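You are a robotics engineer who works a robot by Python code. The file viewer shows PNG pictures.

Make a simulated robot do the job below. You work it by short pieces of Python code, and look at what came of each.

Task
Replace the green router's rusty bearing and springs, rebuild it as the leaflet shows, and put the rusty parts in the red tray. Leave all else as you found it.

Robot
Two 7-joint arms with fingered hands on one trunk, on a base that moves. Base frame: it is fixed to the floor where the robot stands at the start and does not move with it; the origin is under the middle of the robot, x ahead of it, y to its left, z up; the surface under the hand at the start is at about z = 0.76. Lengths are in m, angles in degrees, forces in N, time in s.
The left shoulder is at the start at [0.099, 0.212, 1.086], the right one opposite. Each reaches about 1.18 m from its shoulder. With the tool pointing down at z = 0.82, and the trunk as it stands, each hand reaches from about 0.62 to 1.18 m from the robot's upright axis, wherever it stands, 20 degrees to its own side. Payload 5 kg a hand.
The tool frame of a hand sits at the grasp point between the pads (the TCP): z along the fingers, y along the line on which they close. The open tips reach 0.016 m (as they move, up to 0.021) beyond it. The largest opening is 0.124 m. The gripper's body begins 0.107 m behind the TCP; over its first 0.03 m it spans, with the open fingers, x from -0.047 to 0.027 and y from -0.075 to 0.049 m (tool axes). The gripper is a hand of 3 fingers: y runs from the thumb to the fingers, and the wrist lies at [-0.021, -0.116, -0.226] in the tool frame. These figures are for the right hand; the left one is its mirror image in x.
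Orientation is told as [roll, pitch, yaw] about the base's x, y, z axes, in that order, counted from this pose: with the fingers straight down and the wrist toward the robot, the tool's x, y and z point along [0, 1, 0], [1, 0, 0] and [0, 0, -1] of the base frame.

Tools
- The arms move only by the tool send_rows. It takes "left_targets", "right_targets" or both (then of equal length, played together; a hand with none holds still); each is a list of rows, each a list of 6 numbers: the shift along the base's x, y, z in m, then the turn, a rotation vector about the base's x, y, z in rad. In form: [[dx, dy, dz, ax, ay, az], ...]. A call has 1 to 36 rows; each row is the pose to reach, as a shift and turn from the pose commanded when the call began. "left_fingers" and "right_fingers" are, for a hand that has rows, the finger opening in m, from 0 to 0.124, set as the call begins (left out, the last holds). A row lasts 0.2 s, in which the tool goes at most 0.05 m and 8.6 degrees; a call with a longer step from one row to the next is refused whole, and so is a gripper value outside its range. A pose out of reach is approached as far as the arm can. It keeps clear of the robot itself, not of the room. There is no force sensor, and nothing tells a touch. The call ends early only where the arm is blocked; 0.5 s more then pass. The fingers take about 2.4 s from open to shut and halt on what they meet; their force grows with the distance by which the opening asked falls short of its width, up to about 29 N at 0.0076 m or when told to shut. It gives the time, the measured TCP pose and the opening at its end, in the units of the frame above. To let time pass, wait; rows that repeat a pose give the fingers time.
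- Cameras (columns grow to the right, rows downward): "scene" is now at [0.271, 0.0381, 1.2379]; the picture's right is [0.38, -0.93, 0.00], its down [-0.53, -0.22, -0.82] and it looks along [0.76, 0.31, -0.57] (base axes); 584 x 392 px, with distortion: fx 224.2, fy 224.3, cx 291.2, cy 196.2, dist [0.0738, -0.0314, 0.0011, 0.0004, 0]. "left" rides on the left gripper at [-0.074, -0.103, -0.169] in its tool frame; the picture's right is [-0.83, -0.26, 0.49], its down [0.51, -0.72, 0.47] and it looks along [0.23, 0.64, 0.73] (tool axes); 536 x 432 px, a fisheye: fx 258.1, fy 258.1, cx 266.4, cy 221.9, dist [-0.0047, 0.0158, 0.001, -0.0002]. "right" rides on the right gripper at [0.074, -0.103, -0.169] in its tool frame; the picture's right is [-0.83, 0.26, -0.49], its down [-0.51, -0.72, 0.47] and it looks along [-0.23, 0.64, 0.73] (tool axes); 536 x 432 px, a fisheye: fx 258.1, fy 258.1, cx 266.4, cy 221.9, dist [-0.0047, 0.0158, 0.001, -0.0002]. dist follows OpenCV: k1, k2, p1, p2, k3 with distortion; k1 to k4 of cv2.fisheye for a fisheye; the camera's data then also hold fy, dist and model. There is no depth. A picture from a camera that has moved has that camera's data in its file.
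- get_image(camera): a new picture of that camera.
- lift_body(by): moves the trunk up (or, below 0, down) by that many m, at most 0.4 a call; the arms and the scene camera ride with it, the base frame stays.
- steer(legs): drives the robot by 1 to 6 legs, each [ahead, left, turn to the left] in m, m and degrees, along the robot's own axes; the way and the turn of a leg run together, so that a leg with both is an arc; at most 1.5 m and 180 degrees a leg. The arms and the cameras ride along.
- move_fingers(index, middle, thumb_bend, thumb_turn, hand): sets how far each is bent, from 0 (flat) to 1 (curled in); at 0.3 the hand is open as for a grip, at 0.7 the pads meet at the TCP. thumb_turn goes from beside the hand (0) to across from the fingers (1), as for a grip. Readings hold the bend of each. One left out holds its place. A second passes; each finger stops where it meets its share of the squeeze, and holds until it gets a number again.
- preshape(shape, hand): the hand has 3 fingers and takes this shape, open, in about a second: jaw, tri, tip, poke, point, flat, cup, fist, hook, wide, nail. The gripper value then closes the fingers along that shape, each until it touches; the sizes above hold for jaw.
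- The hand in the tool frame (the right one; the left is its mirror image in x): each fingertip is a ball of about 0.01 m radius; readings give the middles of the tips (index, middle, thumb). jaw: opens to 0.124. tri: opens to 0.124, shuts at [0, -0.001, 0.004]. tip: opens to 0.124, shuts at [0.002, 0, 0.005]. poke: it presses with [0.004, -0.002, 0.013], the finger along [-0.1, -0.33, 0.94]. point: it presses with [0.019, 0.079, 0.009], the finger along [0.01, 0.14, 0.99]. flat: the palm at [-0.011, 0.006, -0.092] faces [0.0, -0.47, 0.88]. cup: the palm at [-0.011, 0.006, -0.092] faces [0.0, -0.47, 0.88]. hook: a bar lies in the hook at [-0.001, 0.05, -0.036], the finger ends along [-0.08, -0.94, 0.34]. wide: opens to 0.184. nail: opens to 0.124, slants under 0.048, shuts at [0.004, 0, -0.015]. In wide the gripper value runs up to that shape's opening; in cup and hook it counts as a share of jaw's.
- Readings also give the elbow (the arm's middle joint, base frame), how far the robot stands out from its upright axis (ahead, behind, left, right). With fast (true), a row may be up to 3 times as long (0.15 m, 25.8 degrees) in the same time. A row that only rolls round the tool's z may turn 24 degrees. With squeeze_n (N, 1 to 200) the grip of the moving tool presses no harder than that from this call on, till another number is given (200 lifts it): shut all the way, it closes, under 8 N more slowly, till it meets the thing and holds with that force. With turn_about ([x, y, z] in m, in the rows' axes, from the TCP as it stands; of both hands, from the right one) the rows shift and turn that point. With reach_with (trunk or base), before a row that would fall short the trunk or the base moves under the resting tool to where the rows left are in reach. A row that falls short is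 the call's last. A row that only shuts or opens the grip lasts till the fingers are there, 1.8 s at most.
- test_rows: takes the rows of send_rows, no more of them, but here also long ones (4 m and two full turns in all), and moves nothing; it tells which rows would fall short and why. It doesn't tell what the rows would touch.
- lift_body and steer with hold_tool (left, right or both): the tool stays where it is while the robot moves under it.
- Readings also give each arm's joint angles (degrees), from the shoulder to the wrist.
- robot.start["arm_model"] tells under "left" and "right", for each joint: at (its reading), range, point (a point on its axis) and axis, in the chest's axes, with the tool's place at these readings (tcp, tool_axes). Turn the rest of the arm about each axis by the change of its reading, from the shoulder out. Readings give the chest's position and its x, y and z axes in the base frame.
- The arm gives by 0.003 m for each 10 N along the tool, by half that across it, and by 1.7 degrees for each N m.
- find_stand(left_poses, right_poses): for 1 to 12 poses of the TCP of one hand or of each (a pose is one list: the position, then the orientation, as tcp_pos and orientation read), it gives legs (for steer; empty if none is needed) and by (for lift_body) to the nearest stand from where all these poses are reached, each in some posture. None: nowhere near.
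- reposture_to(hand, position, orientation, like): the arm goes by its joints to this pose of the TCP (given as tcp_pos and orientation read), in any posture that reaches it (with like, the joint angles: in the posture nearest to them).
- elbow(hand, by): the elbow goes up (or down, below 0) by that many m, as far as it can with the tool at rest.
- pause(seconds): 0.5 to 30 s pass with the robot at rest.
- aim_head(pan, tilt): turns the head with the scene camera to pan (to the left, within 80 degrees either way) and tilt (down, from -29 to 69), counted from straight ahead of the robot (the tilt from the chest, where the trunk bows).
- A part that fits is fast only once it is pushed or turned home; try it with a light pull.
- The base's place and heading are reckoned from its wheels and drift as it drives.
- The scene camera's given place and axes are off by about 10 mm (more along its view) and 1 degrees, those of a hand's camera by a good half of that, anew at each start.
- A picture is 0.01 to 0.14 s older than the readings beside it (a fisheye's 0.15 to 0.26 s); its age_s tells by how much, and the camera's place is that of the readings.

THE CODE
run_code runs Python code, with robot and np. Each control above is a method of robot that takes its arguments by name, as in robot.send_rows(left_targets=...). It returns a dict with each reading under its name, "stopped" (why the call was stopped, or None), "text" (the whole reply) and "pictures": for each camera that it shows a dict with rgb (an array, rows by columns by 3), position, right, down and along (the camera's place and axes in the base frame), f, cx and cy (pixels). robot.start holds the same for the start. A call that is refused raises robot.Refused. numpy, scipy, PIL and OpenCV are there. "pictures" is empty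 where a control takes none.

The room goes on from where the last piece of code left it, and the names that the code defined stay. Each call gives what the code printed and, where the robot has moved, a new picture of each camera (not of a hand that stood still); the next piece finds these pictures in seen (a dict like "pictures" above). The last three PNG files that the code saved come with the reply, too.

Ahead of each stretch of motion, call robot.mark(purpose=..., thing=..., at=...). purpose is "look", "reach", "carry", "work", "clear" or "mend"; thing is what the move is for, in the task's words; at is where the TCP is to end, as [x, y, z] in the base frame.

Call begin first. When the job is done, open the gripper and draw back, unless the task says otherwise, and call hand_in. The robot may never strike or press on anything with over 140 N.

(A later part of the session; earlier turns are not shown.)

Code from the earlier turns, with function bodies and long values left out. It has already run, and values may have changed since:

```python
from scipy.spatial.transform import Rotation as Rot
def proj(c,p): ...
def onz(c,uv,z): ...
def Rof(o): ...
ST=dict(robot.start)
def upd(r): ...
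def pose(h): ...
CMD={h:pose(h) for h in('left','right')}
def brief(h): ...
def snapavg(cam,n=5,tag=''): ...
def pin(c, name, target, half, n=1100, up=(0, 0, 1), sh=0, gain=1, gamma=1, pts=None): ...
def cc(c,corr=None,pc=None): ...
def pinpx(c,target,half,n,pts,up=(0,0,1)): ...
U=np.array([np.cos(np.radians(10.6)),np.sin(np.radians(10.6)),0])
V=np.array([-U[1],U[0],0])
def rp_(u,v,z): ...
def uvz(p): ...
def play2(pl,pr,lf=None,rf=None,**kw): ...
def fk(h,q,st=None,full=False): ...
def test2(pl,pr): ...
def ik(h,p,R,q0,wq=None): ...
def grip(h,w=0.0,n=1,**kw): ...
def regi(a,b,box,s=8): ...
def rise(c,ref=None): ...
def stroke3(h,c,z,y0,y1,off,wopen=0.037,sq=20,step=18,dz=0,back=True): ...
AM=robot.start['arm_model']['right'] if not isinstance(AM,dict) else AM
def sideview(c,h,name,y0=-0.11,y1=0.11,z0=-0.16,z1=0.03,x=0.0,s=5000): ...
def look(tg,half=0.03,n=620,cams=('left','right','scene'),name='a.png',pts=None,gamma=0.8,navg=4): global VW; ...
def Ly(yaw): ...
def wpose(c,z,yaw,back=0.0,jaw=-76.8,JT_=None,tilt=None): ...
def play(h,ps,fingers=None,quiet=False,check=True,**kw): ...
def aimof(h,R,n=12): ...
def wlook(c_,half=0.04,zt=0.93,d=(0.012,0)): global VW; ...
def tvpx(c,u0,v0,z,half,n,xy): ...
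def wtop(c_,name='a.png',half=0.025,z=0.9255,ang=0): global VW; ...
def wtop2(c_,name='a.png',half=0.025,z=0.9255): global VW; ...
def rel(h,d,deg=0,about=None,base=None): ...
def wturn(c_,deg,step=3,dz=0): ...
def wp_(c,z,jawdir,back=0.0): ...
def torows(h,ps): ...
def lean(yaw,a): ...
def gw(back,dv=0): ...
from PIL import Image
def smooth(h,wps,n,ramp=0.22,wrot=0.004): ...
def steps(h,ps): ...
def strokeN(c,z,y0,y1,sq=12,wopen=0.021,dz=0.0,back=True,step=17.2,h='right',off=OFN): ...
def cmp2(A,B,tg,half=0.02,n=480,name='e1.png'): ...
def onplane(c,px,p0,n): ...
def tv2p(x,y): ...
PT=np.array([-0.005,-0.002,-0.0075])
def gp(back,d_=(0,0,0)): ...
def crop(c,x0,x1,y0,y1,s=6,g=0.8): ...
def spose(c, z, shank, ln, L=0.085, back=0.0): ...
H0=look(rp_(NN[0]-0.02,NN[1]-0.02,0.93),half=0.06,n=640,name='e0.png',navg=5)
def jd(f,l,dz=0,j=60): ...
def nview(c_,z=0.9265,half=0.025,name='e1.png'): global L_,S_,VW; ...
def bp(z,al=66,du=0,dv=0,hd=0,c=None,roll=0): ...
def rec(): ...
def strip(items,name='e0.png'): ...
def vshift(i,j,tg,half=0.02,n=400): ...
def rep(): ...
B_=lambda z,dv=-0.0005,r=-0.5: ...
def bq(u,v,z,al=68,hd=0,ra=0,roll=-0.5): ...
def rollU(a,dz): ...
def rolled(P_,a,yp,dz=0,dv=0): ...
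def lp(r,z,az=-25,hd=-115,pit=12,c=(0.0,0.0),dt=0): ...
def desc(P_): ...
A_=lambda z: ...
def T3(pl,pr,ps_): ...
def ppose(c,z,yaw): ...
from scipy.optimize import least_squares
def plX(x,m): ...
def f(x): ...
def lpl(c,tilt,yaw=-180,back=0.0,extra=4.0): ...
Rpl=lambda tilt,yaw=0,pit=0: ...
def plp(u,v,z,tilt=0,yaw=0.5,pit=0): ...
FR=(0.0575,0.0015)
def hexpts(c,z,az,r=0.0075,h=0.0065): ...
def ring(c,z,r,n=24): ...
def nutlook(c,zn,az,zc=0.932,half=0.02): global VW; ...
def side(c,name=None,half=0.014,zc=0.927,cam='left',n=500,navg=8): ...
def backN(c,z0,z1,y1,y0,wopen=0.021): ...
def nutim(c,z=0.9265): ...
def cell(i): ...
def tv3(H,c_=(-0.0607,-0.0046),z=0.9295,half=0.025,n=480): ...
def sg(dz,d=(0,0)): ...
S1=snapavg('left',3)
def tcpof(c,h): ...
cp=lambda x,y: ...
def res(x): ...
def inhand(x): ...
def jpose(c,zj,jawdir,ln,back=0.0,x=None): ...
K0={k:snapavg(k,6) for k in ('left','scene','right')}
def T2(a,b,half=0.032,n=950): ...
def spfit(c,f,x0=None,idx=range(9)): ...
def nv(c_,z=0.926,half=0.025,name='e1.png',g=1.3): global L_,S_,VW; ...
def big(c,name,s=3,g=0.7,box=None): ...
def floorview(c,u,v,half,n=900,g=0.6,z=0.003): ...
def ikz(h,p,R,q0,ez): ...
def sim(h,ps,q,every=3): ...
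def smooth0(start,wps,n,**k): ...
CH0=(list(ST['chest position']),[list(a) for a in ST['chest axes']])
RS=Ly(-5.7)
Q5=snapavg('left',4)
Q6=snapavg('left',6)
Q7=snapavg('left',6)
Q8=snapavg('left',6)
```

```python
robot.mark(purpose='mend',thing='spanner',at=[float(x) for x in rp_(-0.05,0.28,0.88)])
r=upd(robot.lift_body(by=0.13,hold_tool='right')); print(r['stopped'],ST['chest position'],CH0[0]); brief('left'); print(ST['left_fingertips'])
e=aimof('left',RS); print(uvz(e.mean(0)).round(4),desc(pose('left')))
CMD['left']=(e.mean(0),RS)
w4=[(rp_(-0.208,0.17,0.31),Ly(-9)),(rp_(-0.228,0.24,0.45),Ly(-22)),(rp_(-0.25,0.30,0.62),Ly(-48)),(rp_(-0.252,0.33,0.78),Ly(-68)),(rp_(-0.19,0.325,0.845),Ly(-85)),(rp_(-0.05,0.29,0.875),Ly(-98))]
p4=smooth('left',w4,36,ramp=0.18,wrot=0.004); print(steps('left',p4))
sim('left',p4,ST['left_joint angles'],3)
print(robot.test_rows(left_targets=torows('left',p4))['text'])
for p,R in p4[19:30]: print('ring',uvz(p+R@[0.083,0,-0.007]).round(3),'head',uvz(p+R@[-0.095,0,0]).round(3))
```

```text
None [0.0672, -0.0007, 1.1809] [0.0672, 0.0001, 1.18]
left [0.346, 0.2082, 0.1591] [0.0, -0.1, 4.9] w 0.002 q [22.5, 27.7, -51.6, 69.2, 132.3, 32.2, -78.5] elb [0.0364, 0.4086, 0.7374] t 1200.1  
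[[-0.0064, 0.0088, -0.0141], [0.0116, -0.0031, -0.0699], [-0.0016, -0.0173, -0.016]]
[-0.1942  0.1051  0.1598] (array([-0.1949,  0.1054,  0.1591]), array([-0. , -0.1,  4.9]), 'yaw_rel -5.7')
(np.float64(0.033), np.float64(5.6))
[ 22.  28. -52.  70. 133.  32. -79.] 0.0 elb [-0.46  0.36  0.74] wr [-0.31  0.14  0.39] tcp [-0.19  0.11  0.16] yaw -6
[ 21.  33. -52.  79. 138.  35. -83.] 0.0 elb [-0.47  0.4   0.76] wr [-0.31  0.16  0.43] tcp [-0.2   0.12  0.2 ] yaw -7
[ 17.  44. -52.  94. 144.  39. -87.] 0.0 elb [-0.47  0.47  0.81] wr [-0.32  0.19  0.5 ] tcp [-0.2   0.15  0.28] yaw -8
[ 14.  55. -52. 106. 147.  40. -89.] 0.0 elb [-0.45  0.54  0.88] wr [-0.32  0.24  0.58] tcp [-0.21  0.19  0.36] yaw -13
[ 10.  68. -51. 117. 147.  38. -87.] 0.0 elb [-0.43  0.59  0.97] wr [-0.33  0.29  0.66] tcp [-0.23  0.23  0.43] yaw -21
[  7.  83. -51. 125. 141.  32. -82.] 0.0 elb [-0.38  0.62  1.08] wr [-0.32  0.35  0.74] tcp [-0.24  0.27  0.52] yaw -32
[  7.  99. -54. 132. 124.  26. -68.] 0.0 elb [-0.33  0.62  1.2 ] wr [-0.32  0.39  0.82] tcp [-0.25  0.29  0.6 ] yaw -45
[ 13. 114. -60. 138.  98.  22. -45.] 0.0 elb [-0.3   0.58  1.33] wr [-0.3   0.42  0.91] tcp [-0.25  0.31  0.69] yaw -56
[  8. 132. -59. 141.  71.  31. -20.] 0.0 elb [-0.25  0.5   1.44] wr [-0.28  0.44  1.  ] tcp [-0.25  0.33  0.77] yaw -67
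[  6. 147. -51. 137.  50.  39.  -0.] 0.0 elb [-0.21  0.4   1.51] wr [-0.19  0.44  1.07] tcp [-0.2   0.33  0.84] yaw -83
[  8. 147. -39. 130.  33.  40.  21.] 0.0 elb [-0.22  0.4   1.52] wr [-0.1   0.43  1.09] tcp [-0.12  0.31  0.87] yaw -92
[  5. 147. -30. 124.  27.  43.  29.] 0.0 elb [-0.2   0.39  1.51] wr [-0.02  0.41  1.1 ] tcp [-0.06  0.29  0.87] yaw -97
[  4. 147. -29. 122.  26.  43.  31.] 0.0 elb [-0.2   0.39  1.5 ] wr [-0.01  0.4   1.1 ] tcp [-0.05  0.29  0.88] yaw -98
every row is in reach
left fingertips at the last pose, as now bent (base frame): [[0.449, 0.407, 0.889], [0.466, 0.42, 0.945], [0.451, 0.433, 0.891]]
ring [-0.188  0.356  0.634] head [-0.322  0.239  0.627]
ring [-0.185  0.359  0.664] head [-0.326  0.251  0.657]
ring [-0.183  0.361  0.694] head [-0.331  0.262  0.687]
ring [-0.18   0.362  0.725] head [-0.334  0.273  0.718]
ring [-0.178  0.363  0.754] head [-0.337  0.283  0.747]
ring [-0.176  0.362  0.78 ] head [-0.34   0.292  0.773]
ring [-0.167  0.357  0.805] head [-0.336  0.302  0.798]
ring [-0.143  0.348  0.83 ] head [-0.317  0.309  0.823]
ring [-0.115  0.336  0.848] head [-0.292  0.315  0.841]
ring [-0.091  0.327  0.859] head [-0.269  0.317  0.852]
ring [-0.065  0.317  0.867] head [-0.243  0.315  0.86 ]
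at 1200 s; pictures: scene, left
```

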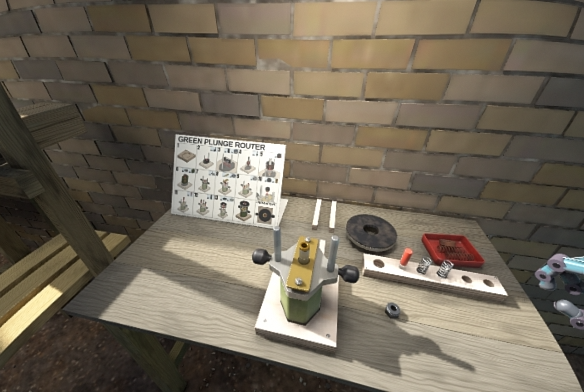

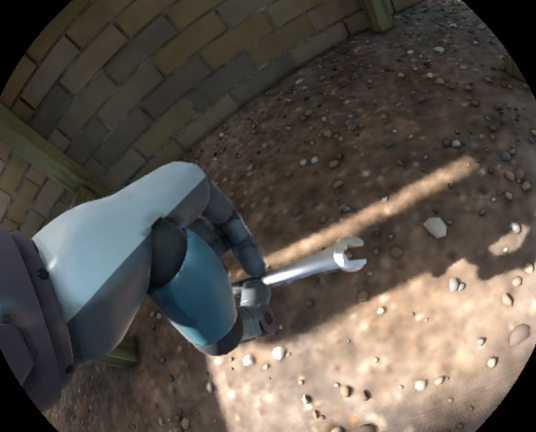

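```python
Q9=snapavg('left',6)
Image.fromarray(np.hstack([crop(c,225,300,250,315,8,0.6) for c in (Q8,Q9)]+[crop(Q9,295,380,215,280,8,0.7)])).save('e0.png')
def simq(h,ps,q):
    out=[]
    for p,R in ps:
        q,e=ik(h,p,R,q); out.append(np.r_[q,e])
    return np.array(out)
res_=[]
for ys in [(-9,-22,-48,-68,-85,-98),(-25,-55,-80,-95,-105,-115),(-40,-75,-100,-110,-115,-120),(-50,-90,-115,-120,-122,-125),(-15,-40,-70,-92,-108,-122),(-60,-105,-130,-135,-130,-125)]:
    w4=[(rp_(*x),Ly(y)) for x,y in zip([(-0.215,0.17,0.31),(-0.24,0.24,0.45),(-0.255,0.30,0.62),(-0.255,0.33,0.78),(-0.18,0.315,0.845),(-0.02,0.26,0.875)],ys)]
    p4=smooth('left',w4,36,ramp=0.18,wrot=0.004); Q_=simq('left',p4,ST['left_joint angles'])
    print(ys,steps('left',p4),'max dq',np.abs(np.diff(Q_[:,:7],axis=0)).max(0).round(0),'err',Q_[:,7].max().round(1),'min|q6|',np.abs(Q_[:,5]).min().round(0),'end',Q_[-1,:7].round(0),'q4max',Q_[:,3].max().round(0))
```

```text
(-9, -22, -48, -68, -85, -98) (np.float64(0.036), np.float64(5.2)) max dq [ 2.  6.  4.  5. 11.  4. 10.] err 0.0 min|q6| 24.0 end [  2. 147. -23. 120.  25.  42.  36.] q4max 141.0
(-25, -55, -80, -95, -105, -115) (np.float64(0.036), np.float64(5.8)) max dq [15.  6. 13.  5. 16.  5. 14.] err 0.0 min|q6| 2.0 end [ 60.  85. -35. 117. 120. -78. -80.] q4max 138.0
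(-40, -75, -100, -110, -115, -120) (np.float64(0.036), np.float64(6.8)) max dq [21.  5. 21.  5. 25.  8. 21.] err 0.0 min|q6| 1.0 end [115.  86. -92. 116. 123. -77. -86.] q4max 137.0
(-50, -90, -115, -120, -122, -125) (np.float64(0.037), np.float64(7.8)) max dq [14.  5. 14.  4.  9.  8.  6.] err 0.0 min|q6| 2.0 end [118.  85. -95. 115. 123. -80. -89.] q4max 136.0
(-15, -40, -70, -92, -108, -122) (np.float64(0.036), np.float64(5.1)) max dq [ 9.  8.  7.  5. 23.  6. 22.] err 0.0 min|q6| 9.0 end [ -1. 147. -17. 116.   8.  51.  33.] q4max 138.0
(-60, -105, -130, -135, -130, -125) (np.float64(0.038), np.float64(8.3)) max dq [10.  5. 10.  4.  8.  7.  4.] err 0.0 min|q6| 1.0 end [118.  85. -95. 115. 123. -80. -89.] q4max 136.0
at 1200 s; pictures: e0.png
```

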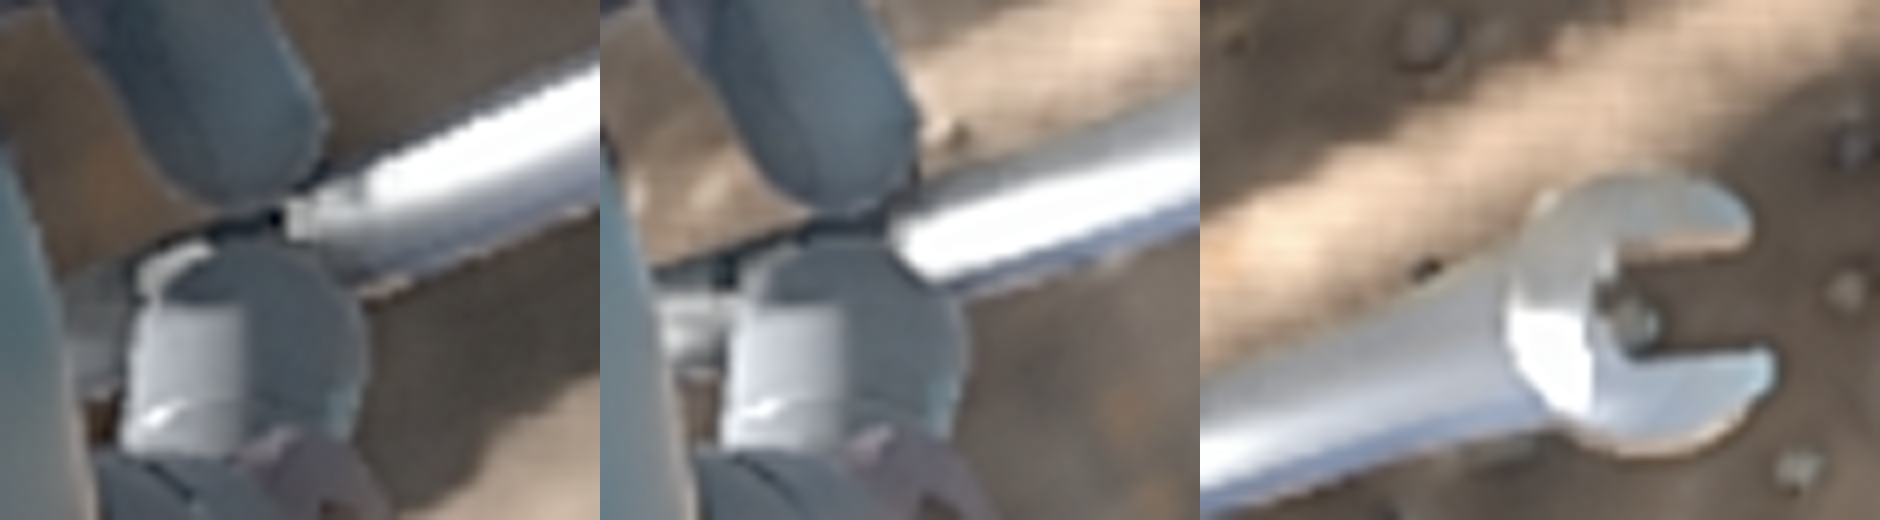

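```python
def tabdist(P_):
    P_=np.array([uvz(p) for p in P_]); du=np.maximum(-0.135-P_[:,0],0); dz=np.maximum(np.maximum(P_[:,2]-0.761,0.66-P_[:,2]),0); return np.hypot(du,dz)
def clear(ps,Q_):
    m=9
    for (p,R),q in zip(ps,Q_):
        J=fk('left',q[:7],full=True)[2]
        pts=[(p+R@[0.083,0,-0.007],0.005),(p+R@[-0.095,0,0.01],0.015),(p+R@[0.005,0.02,-0.07],0.04),(p+R@[0.01,-0.05,-0.13],0.05),(p+R@[-0.074,-0.103,-0.169],0.03),(J[6],0.05),(J[5],0.07),(J[5]*0.6+J[4]*0.4,0.075),(J[4],0.06),(J[3],0.07)]
        m=min(m,(tabdist([a for a,_ in pts])-np.array([b for _,b in pts])).min())
    return m
rng=np.random.default_rng(0); best=[]
base_x=np.array([(-0.215,0.17,0.31),(-0.245,0.24,0.45),(-0.265,0.30,0.62),(-0.26,0.33,0.78),(-0.18,0.315,0.85),(-0.02,0.26,0.88)])
for k in range(14):
    a=rng.uniform(0,1); ys=np.array([-25,-55,-80,-95,-105,-115])*(1-a)+np.array([-50,-90,-108,-112,-115,-118])*a
    xs=base_x.copy(); xs[1:4,0]-=a*0.03; xs[1:4,1]+=rng.uniform(-0.03,0.04)
    w4=[(rp_(*x),Ly(y)) for x,y in zip(xs,ys)]
    p4=smooth('left',w4,36,ramp=0.18,wrot=0.004); Q_=simq('left',p4,ST['left_joint angles'])
    dq=np.abs(np.diff(Q_[:,:7],axis=0)).max(); best.append((dq,k,w4,p4))
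    print(k,round(a,2),xs[2].round(3),steps('left',p4),'dq',dq.round(0),'err',Q_[:,7].max().round(1),'end',Q_[-1,:7].round(0),'q4max',Q_[:,3].max().round(0),'clear',round(clear(p4,Q_),3))
```

```text
0 0.64 [-0.284  0.289  0.62 ] (np.float64(0.038), np.float64(7.2)) dq 47.0 err 0.0 end [119.  87. -95. 117. 123. -76. -83.] q4max 140.0 clear 0.057
1 0.04 [-0.266  0.271  0.62 ] (np.float64(0.035), np.float64(6.2)) dq 33.0 err 0.1 end [   7.  129.  -10.  117.  164.  -50. -119.] q4max 141.0 clear 0.04
2 0.81 [-0.289  0.334  0.62 ] (np.float64(0.04), np.float64(7.8)) dq 7.0 err 0.0 end [ 55.  83. -27. 117. 119. -82. -80.] q4max 136.0 clear 0.051
3 0.61 [-0.283  0.321  0.62 ] (np.float64(0.039), np.float64(6.7)) dq 7.0 err 0.0 end [ 57.  84. -30. 117. 119. -81. -80.] q4max 137.0 clear 0.057
4 0.54 [-0.281  0.335  0.62 ] (np.float64(0.039), np.float64(6.5)) dq 8.0 err 0.0 end [   7.  127.   -8.  117.  161.  -51. -118.] q4max 136.0 clear 0.056
5 0.82 [-0.289  0.27   0.62 ] (np.float64(0.037), np.float64(7.7)) dq 70.0 err 1.7 end [122.  87. -98. 117. 123. -76. -84.] q4max 142.0 clear 0.051
6 0.86 [-0.291  0.272  0.62 ] (np.float64(0.038), np.float64(7.8)) dq 71.0 err 0.0 end [104.  87. -80. 117. 123. -77. -83.] q4max 142.0 clear 0.05
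7 0.73 [-0.287  0.282  0.62 ] (np.float64(0.038), np.float64(7.4)) dq 53.0 err 0.0 end [120.  87. -96. 117. 123. -76. -83.] q4max 140.0 clear 0.054
8 0.86 [-0.291  0.308  0.62 ] (np.float64(0.039), np.float64(7.9)) dq 14.0 err 0.0 end [ 99.  87. -75. 117. 122. -77. -83.] q4max 139.0 clear 0.05
9 0.3 [-0.274  0.3    0.62 ] (np.float64(0.037), np.float64(6.4)) dq 43.0 err 0.1 end [ 91.  87. -66. 117. 122. -77. -82.] q4max 138.0 clear 0.047
10 0.03 [-0.266  0.279  0.62 ] (np.float64(0.036), np.float64(6.1)) dq 10.0 err 0.0 end [   7.  129.  -10.  117.  164.  -50. -119.] q4max 140.0 clear 0.039
11 0.67 [-0.285  0.315  0.62 ] (np.float64(0.039), np.float64(7.0)) dq 9.0 err 0.0 end [ 76.  86. -51. 117. 121. -78. -82.] q4max 138.0 clear 0.055
12 0.62 [-0.283  0.297  0.62 ] (np.float64(0.038), np.float64(7.0)) dq 36.0 err 0.0 end [108.  87. -84. 117. 123. -76. -83.] q4max 139.0 clear 0.057
13 1.0 [-0.295  0.339  0.62 ] (np.float64(0.041), np.float64(8.3)) dq 7.0 err 0.0 end [ 64.  85. -38. 117. 120. -81. -81.] q4max 136.0 clear 0.045
at 1200 s; pictures: none, as the robot has not moved
```

```python
p4=best[11][3]
play('left',p4); print(ST['left_fingertips'],uvz(np.array(ST['left_elbow'])).round(2))
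Q10={k:snapavg(k,5) for k in ('left','scene','right')}
Image.fromarray(np.hstack([crop(Q9,225,385,200,345,4,0.7),crop(Q10['left'],225,385,200,345,4,0.7),pin(cc(Q10['scene']),None,pose('left')[0],0.11,580,sh=0.8)])).save('e0.png')
```

```text
left [0.4901, 0.3922, 0.8809] [0.2, 0.1, -106.2] w 0.0027 q [79.4, 86.2, -53.8, 117.0, 121.5, -78.1, -81.4] elb [0.1419, 0.6861, 1.1405] t 1207.7  
[[-0.0064, 0.0088, -0.0141], [0.0116, -0.0031, -0.0699], [-0.0029, -0.0163, -0.0173]] [-0.31  0.61  1.14]
at 1208 s; pictures: scene, left, e0.png
```

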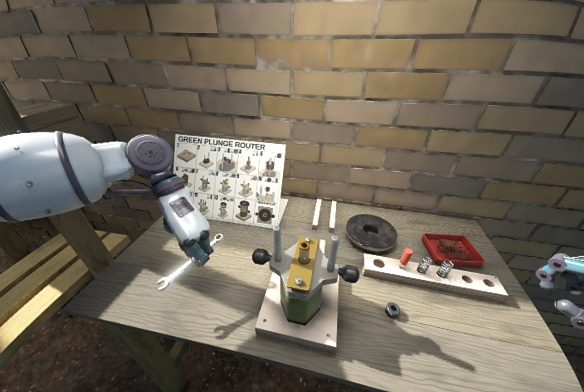

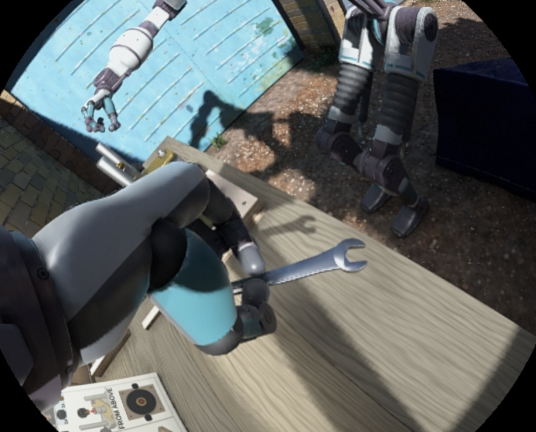

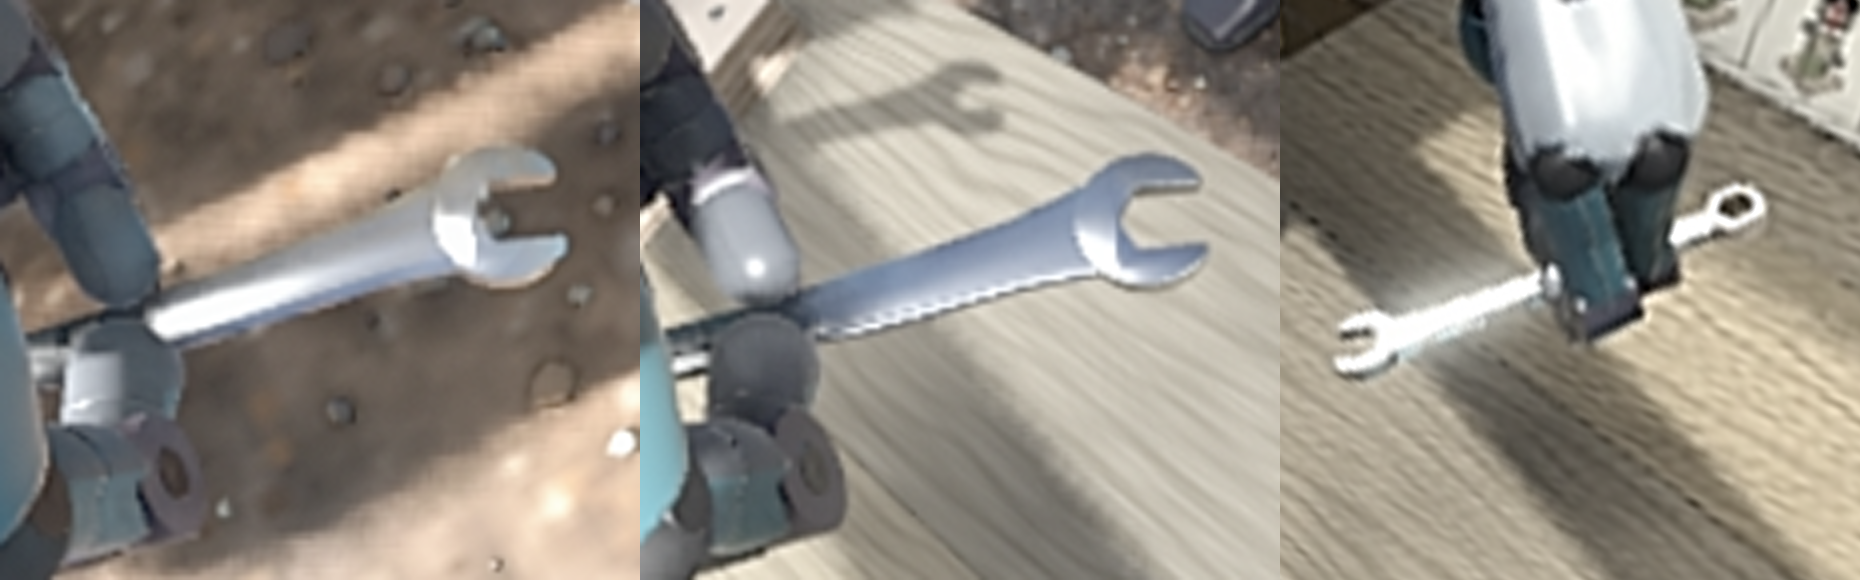

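```python
L_,S_=cc(Q10['left']),cc(Q10['scene']); p,R=tcpof(Q10['left'],'left'); tg=p+R@np.array([-0.08,-0.005,0.005])
Image.fromarray(np.hstack([pin(L_,None,tg,0.03,950,sh=0.8,gamma=1.2),pin(S_,None,tg,0.03,950,sh=0.8,gamma=2.0)])).save('e1.png')
Image.fromarray(np.hstack([crop(Q6,295,380,205,285,11,0.7),crop(Q10['left'],295,380,205,285,11,0.9)])).save('e0.png')
```

```text
at 1208 s; pictures: e1.png, e0.png
```

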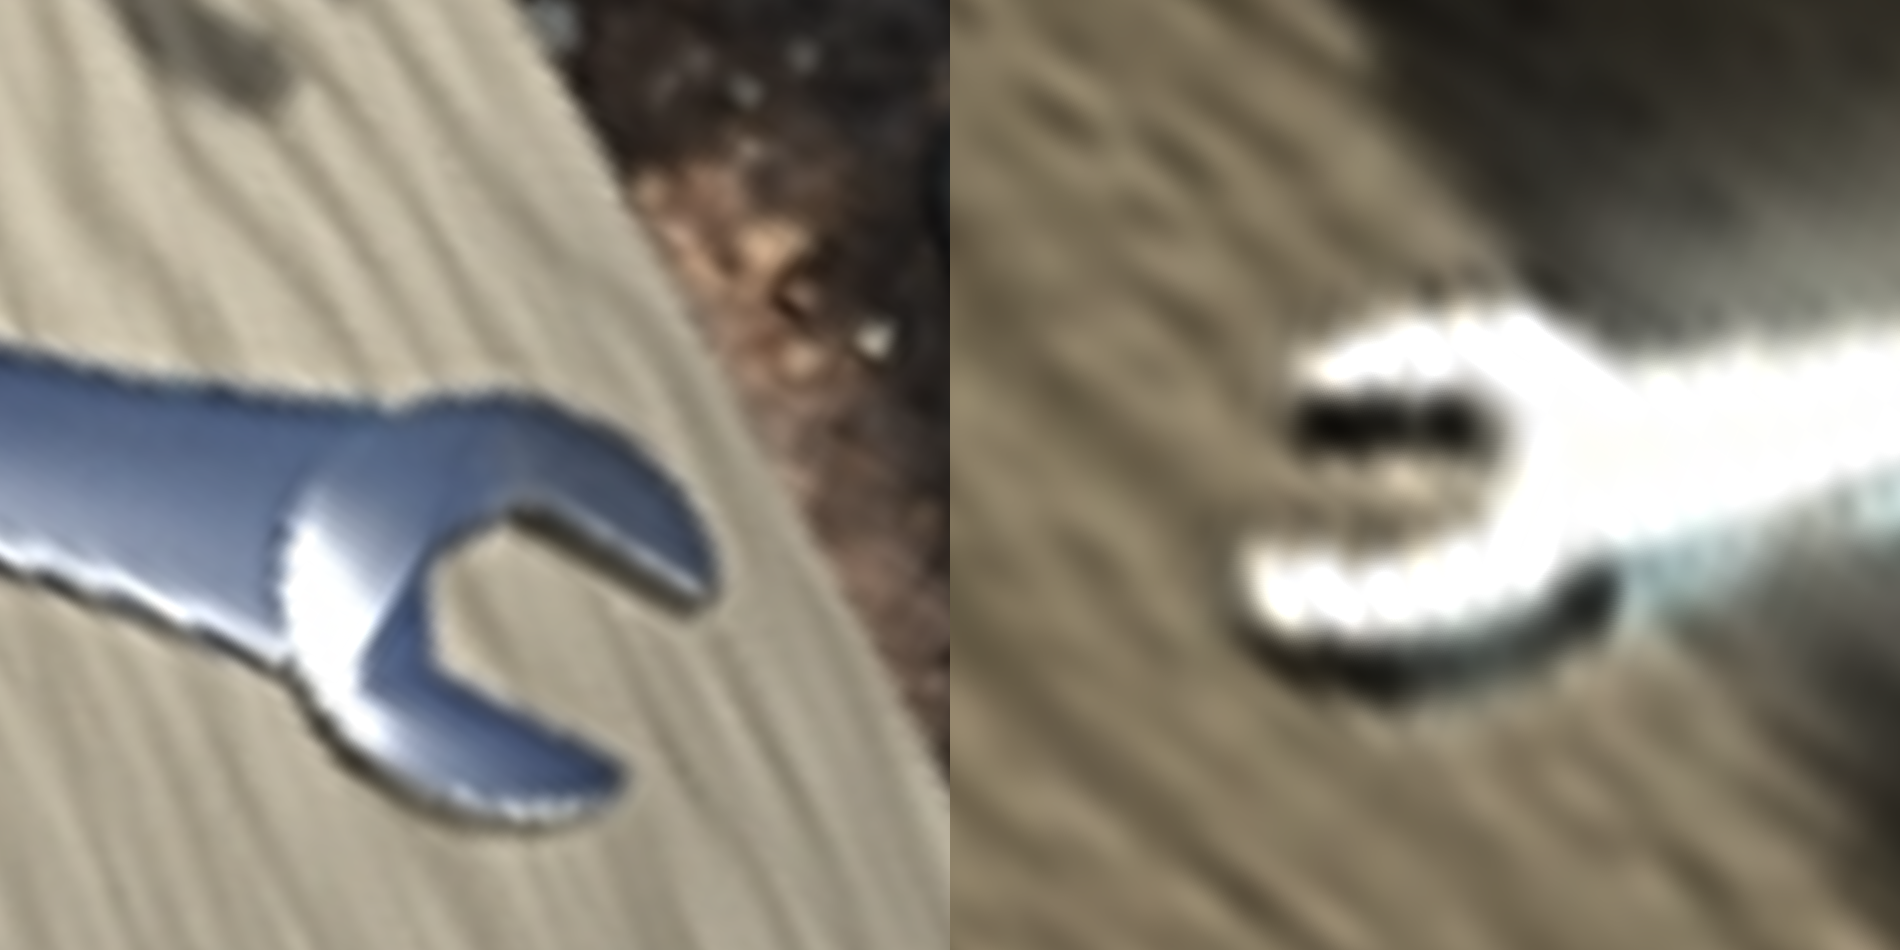

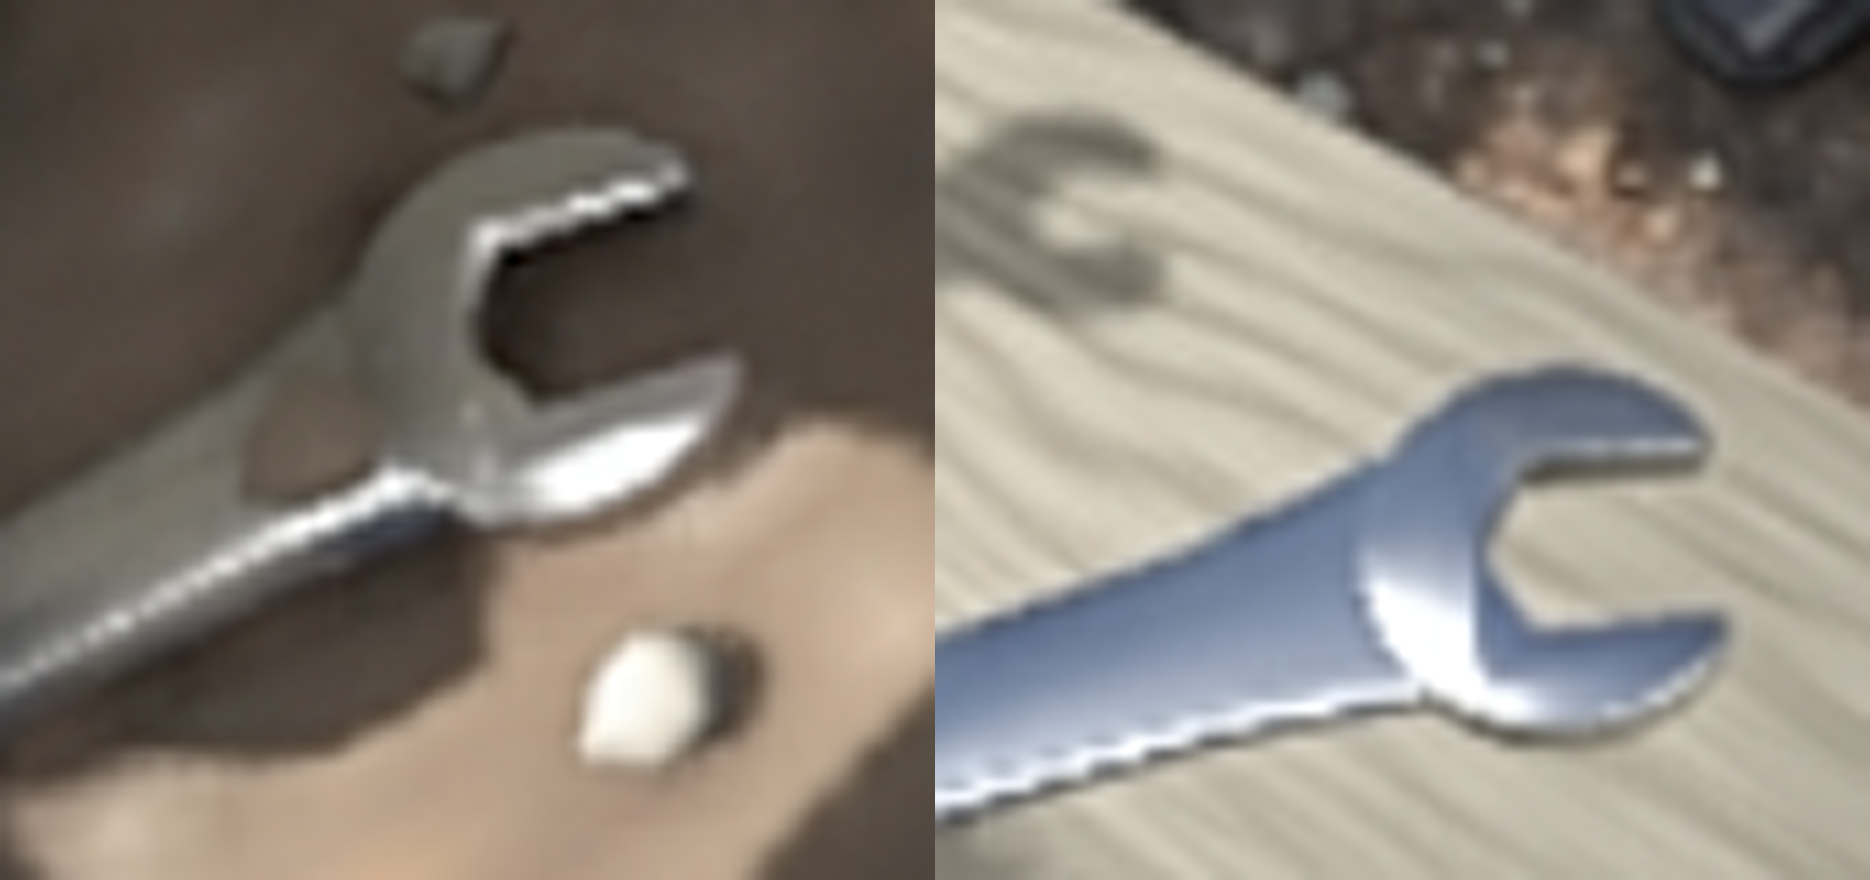

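```python
c6=cc(Q6); p6,R6=tcpof(Q6,'left')
f6=[(688,172),(738,360),(482,235),(535,408),(335,305),(440,495),(472,330)]
SPD=np.array([R6.T@(onz(c6,cp(*f),0.0055)-p6) for f in f6]); print((SPD*1000).round(1))
ringD=R6.T@(rp_(-0.1905,0.1735,0.006)-p6); print(ringD)
f10=[(1708,442),(1728,617),(1530,452),(1535,630),(1385,460),(1425,690),(1487,553)]
obsL=np.array([cp(a[0]-935,a[1]) for a in f10])
sc=[(0,(1245-950,560)),(1,(1297-950,385)),(3,(1490-950,395))]
obsS=np.array([pinpx(S_,tg,0.03,950,a)[0] for _,a in sc]); ringS=pinpx(S_,p,0.11,580,(1738-1280,205))[0]
def res(x):
    Q=Rot.from_rotvec(x[:3]).as_matrix(); Y=(SPD-PT)@Q.T+PT+x[3:6]; Yr=Q@(ringD-PT)+PT+x[3:6]
    return np.r_[(proj(L_,p+Y@R.T)-obsL).ravel(),(proj(S_,p+Y[[i for i,_ in sc]]@R.T)+x[6:8]-obsS).ravel(),proj(S_,p+R@Yr)+x[6:8]-ringS,x[3:6]*1000*0.4,x[6:8]*0.7]
s=least_squares(res,np.zeros(8),x_scale=[.1]*3+[.001]*3+[1,1]); print(np.degrees(s.x[:3]).round(1),(s.x[3:6]*1000).round(1),s.x[6:].round(1),np.abs(s.fun).max().round(2))
m_in=(SPD[2]+SPD[3])/2; JD0=((SPD[0]-SPD[2])/np.linalg.norm(SPD[0]-SPD[2])+(SPD[1]-SPD[3])/np.linalg.norm(SPD[1]-SPD[3]))/2; JC0=m_in+0.00375*JD0+[0,0,0.00275]
XS=s.x[:6].copy(); print(JC0,JD0,inhand(XS))
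```

```text
[[-96.1  -2.8  -9.2]
 [-92.2 -17.4  -9.2]
 [-81.5   1.4  -9.2]
 [-78.8 -12.7  -9.2]
 [-70.    2.6  -9.2]
 [-70.4 -14.8  -9.2]
 [-77.6  -4.8  -9.2]]
[ 0.0684 -0.0035 -0.0097]
[-6.7 15.1  6.5] [-3.6  4.  -0.5] [ 1.5 -1.4] 2.23
[-0.0837 -0.0068 -0.0065] [-0.952  -0.3048 -0.0005] (array([-0.0832, -0.0102,  0.0145]), array([-0.8742, -0.3931,  0.2838]))
at 1208 s; pictures: none, as the robot has not moved
```

```python
Z=np.array([0,0,1.]); AZ=lambda a: np.cos(np.radians(a))*U+np.sin(np.radians(a))*V
def Rtake(h_az,pitch=0):   # handle azimuth; right hand points to h_az+90, thumb on top, head along -x
    x=AZ(h_az); z=AZ(h_az+90); R=np.array([x,-Z,z]).T; return R@Rot.from_euler('x',pitch,degrees=True).as_matrix()
print(np.linalg.det(Rtake(0)))
def multi(h,p,R,n=25,seed=0):
    rg=np.array(AM[h]['range']); rng=np.random.default_rng(seed); out=[]
    for k in range(n):
        q,e=ik(h,p,R,rng.uniform(rg[:,0],rg[:,1]))
        if e<1: out.append((min((q-rg[:,0]).min(),(rg[:,1]-q).min()),q))
    out.sort(key=lambda t:-t[0]); return out
for ha in (33,0,-27,-60):
    p=rp_(FR[0],FR[1],0.923)+0.138*AZ(ha); o=multi('right',p,Rtake(ha)); print('take',ha,len(o))
    for m,q in o[:3]: print('   ',q.round(0),round(m),uvz(fk('right',q,full=True)[2][3]).round(2))
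for L_g in (0.138,0.08):
  for tilt in (30,-20):
    p=rp_(0.0625,0.4115,0.78)+L_g*AZ(114); R=Ly(24)@Rot.from_euler('x',-tilt,degrees=True).as_matrix(); o=multi('right',p,R,15); print('home',L_g,tilt,uvz(p+R@[-0.021,-0.116,-0.226]).round(2),len(o))
    for m,q in o[:2]: print('   ',q.round(0),round(m),uvz(fk('right',q,full=True)[2][3]).round(2))
print(ST['right_joint angles'])
```

```text
1.0
take 33 12
    [107.   9. -80.  61. -54.  84. -86.] 31 [-0.08 -0.38  1.05]
    [107.   9. -79.  61. 126. -84.  94.] 31 [-0.08 -0.38  1.05]
    [106.   9. -78.  61. -56.  85. -85.] 30 [-0.08 -0.38  1.04]
take 0 14
    [106.  28. -83.  87. -62.  53. -57.] 51 [-0.15 -0.53  1.05]
    [104.  28. -79.  87. -65.  55. -56.] 51 [-0.15 -0.52  1.04]
    [100.  27. -74.  87. -69.  58. -54.] 50 [-0.16 -0.52  1.01]
take -27 17
    [  75.   28.  -45.  107. -110.   65.  -19.] 37 [-0.26 -0.51  0.87]
    [104.  40. -83. 107. -96.  37. -11.] 37 [-0.21 -0.6   1.05]
    [  72.   25.  -40.  107. -112.   69.  -21.] 37 [-0.26 -0.49  0.85]
take -60 11
    [  85.   41.  -67.  128. -148.   62.   43.] 16 [-0.27 -0.6   0.95]
    [  81.   40.  -63.  128.   33.  -64. -141.] 16 [-0.28 -0.59  0.93]
    [  61.   26.  -39.  128. -150.   76.   18.] 14 [-0.33 -0.49  0.8 ]
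home 0.138 30 [-0.18  0.43  0.92] 0
home 0.138 -20 [-0.01  0.51  1.03] 0
home 0.08 30 [-0.16  0.38  0.92] 0
home 0.08 -20 [0.01 0.45 1.03] 0
[89.8, 85.7, -69.7, 117.3, 158.8, -30.3, -82.8]
at 1208 s; pictures: none, as the robot has not moved
```

```python
LN=-9; FRn=(0.0578,0.001)
hov=jpose(FRn,0.938,198,LN,0.023); print(desc(hov))
pl=smooth('left',[(rp_(0.09,0.235,0.925),lean(-100,-4)),(rp_(0.16,0.14,0.95),lean(-75,-8)),hov],18,ramp=0.25,wrot=0.003); print(steps('left',pl))
sim('left',pl,ST['left_joint angles'],6)
jc,_=inhand(XS)
for p,R in pl[::3]: print('head',uvz(p+R@jc).round(3),'ring',uvz(p+R@[0.07,0.005,-0.028]).round(3))
def takep(ha,L=0.146,back=0.0,z=0.923,c=FRn,pitch=0): R=Rtake(ha,pitch); return rp_(c[0],c[1],z)+L*AZ(ha)-back*R[:,2],R
Rm=Rof([0,0,10.6-15])@Rot.from_euler('x',-0,degrees=True).as_matrix()
R0_=CMD['right'][1]; R1_=takep(22)[1]; print(np.degrees(Rot.from_matrix(R1_@R0_.T).magnitude()))
pr=smooth('right',[(rp_(0.07,-0.33,0.965),Ly(5)),(rp_(0.16,-0.17,0.955),Rtake(22,-45)),takep(26,back=0.075,z=0.935)],30,ramp=0.18,wrot=0.004); print(steps('right',pr), Rtake(22,-45)[:,2])
sim('right',pr,ST['right_joint angles'],4)
sim('right',[takep(33,back=b) for b in (0.06,0.03,0)]+[takep(a) for a in (20,10,0,-8)],ik('right',*pr[-1],[107,9,-79,61,126,-84,94])[0],1)
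test2(pl,pr)
```

```text
(array([0.1497, 0.0563, 0.9393]), array([ -9.,   0., -38.]), 'yaw_rel -48.6')
(np.float64(0.027), np.float64(7.1))
[ 80.  86. -54. 117. 121. -78. -81.] 0.0 elb [-0.3   0.61  1.14] wr [0.05 0.35 1.11] tcp [-0.02  0.26  0.88] yaw -117
[ 88.  74. -52. 104. 117. -83. -63.] 0.0 elb [-0.23  0.58  1.1 ] wr [0.14 0.34 1.15] tcp [0.09 0.24 0.92] yaw -101
[ 94.  65. -54. 103. 104. -72. -25.] 0.0 elb [-0.16  0.53  1.08] wr [0.17 0.26 1.17] tcp [0.16 0.13 0.95] yaw -71
[ 94.  63. -57. 113.  84. -64.  10.] 0.0 elb [-0.15  0.52  1.07] wr [0.12 0.18 1.16] tcp [0.15 0.06 0.94] yaw -49
head [-0.087  0.306  0.867] ring [0.043 0.224 0.909]
head [-0.047  0.289  0.889] ring [0.093 0.221 0.927]
head [0.006 0.261 0.915] ring [0.157 0.218 0.947]
head [0.056 0.197 0.937] ring [0.213 0.192 0.963]
head [0.076 0.111 0.947] ring [0.23  0.148 0.968]
head [0.079 0.025 0.941] ring [0.213 0.11  0.959]
154.4444344953996
(np.float64(0.03), np.float64(7.4)) [-0.381   0.5957 -0.7071]
[ 90.  86. -70. 118. 158. -29. -81.] 0.0 elb [-0.55 -0.74  1.14] wr [-0.14 -0.61  1.07] tcp [-0.01 -0.42  0.96] yaw 51
[102.  82. -76. 125.  95. -26.  -8.] 0.0 elb [-0.52 -0.74  1.14] wr [-0.13 -0.53  1.12] tcp [ 0.02 -0.39  0.96] yaw 34
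[110.  65. -75. 126.  62. -62.  43.] 0.0 elb [-0.38 -0.71  1.13] wr [-0.07 -0.4   1.18] tcp [ 0.06 -0.35  0.96] yaw 12
[114.  50. -76. 117.  66. -84.  68.] 0.0 elb [-0.27 -0.66  1.13] wr [ 0.01 -0.32  1.2 ] tcp [ 0.09 -0.3   0.96] yaw -11
[114.  40. -75. 105.  77. -94.  90.] 0.0 elb [-0.2  -0.61  1.13] wr [ 0.09 -0.29  1.21] tcp [ 0.12 -0.25  0.96] yaw -35
[113.  32. -73.  92.  87. -99. 113.] 0.0 elb [-0.16 -0.55  1.11] wr [ 0.16 -0.26  1.2 ] tcp [ 0.15 -0.18  0.96] yaw -63
[105.  22. -66.  75. 102. -94. 107.] 0.0 elb [-0.12 -0.49  1.05] wr [ 0.24 -0.25  1.13] tcp [ 0.19 -0.09  0.95] yaw -67
[100.  11. -61.  58. 111. -93.  98.] 0.0 elb [-0.1  -0.4   1.01] wr [ 0.3  -0.22  1.05] tcp [ 0.22 -0.01  0.94] yaw -66
code376:11: UserWarning: Gimbal lock detected. Setting third angle to zero since it is not possible to uniquely determine all angles.
  sim('right',pr,ST['right_joint angles'],4)
[100.  11. -61.  58. 111. -93.  98.] 0.0 elb [-0.1  -0.4   1.01] wr [ 0.3  -0.21  1.05] tcp [ 0.22 -0.    0.94] yaw -11
code376:12: UserWarning: Gimbal lock detected. Setting third angle to zero since it is not possible to uniquely determine all angles.
  sim('right',[takep(33,back=b) for b in (0.06,0.03,0)]+[takep(a) for a in (20,10,0,-8)],ik('right',*pr[-1],[107,9,-79,61,126,-84,94])[0],1)
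[108.   8. -79.  51. 127. -90.  88.] 0.0 elb [-0.08 -0.37  1.06] wr [ 0.32 -0.17  1.04] tcp [0.21 0.03 0.92] yaw -11
[108.   8. -79.  55. 126. -87.  91.] 0.0 elb [-0.08 -0.37  1.06] wr [ 0.3  -0.15  1.04] tcp [0.2  0.06 0.92] yaw -11
[107.   8. -79.  59. 126. -85.  93.] 0.0 elb [-0.08 -0.37  1.05] wr [ 0.29 -0.12  1.04] tcp [0.18 0.08 0.92] yaw -11
[106.  16. -79.  69. 124. -73. 104.] 0.0 elb [-0.1  -0.44  1.04] wr [ 0.25 -0.17  1.04] tcp [0.19 0.05 0.92] yaw -11
[105.  22. -79.  78. 121. -64. 113.] 0.0 elb [-0.12 -0.48  1.04] wr [ 0.22 -0.2   1.04] tcp [0.2  0.03 0.92] yaw -11
[105.  27. -81.  86. 117. -55. 123.] 0.0 elb [-0.15 -0.52  1.05] wr [ 0.18 -0.22  1.04] tcp [0.2  0.   0.92] yaw -11
[106.  31. -82.  92. 112. -47. 132.] 0.0 elb [-0.17 -0.55  1.05] wr [ 0.15 -0.24  1.04] tcp [ 0.2  -0.02  0.92] yaw -11
30 every row is in reach
left fingertips at the last pose, as now bent (base frame): [[0.698, 0.215, 0.954], [0.705, 0.243, 1.007], [0.681, 0.233, 0.957]]
right fingertips at the last pose, as now bent (base frame): [[0.789, 0.171, 0.916], [0.801, 0.127, 0.94], [0.789, 0.168, 0.958]]
at 1208 s; pictures: scene
```

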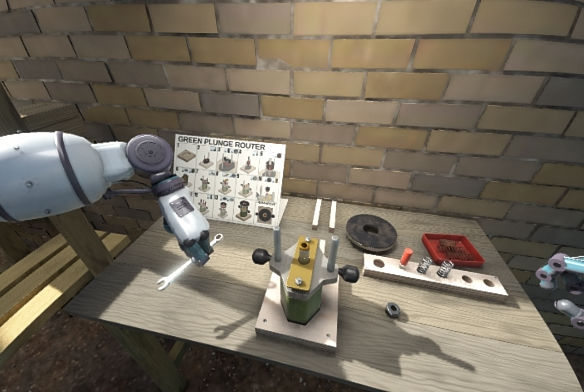

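```python
import warnings; warnings.filterwarnings('ignore',message='Gimbal')
robot.mark(purpose='carry',thing='spanner',at=[float(x) for x in hov[0]])
upd(robot.preshape(shape='jaw',hand='right'))
pl=smooth('left',[(rp_(0.09,0.235,0.925),lean(-100,-4)),(rp_(0.16,0.14,0.95),lean(-75,-8)),hov],28,ramp=0.25,wrot=0.003)
play2(pl,pr,rf=0.034); print(ST['left_fingertips'],ST['right_fingertips'])
M0={k:snapavg(k,6) for k in ('left','scene','right')}
L_,S_,R_=[cc(M0[k]) for k in ('left','scene','right')]; tg=rp_(FRn[0]+0.012,FRn[1]+0.004,0.932)
Image.fromarray(np.hstack([pin(L_,None,tg,0.032,950,sh=0.8,gamma=1.4),pin(S_,None,tg,0.032,950,sh=0.8,gamma=1.0)])).save('e1.png')
Image.fromarray(np.hstack([pin(R_,None,rp_(0.15,0.06,0.94),0.11,950,sh=0.8,gamma=0.8),pin(S_,None,rp_(0.15,0.06,0.94),0.11,950,sh=0.8,gamma=0.9)])).save('e0.png')
```

```text
left [0.6938, 0.2237, 0.94] [-8.9, -0.2, -38.0] w 0.0018 q [96.5, 63.7, -60.2, 113.3, 84.9, -62.5, 10.8] elb [0.3102, 0.6238, 1.0858] t 1215.3  
right [0.7778, 0.1801, 0.9363] [36.3, 90.0, -16.9] w 0.0352 q [103.0, 11.6, -67.0, 57.0, 116.9, -90.0, 96.2] elb [0.5431, -0.2778, 1.0311] t 1215.3  
[[-0.0064, 0.0088, -0.0141], [0.0116, -0.0031, -0.0699], [-0.0028, -0.0159, -0.0158]] [[0.0074, 0.0268, 0.0049], [-0.0152, 0.0269, 0.0051], [0.0, -0.0276, 0.0028]]
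at 1215 s; pictures: scene, right, left, e1.png, e0.png
```

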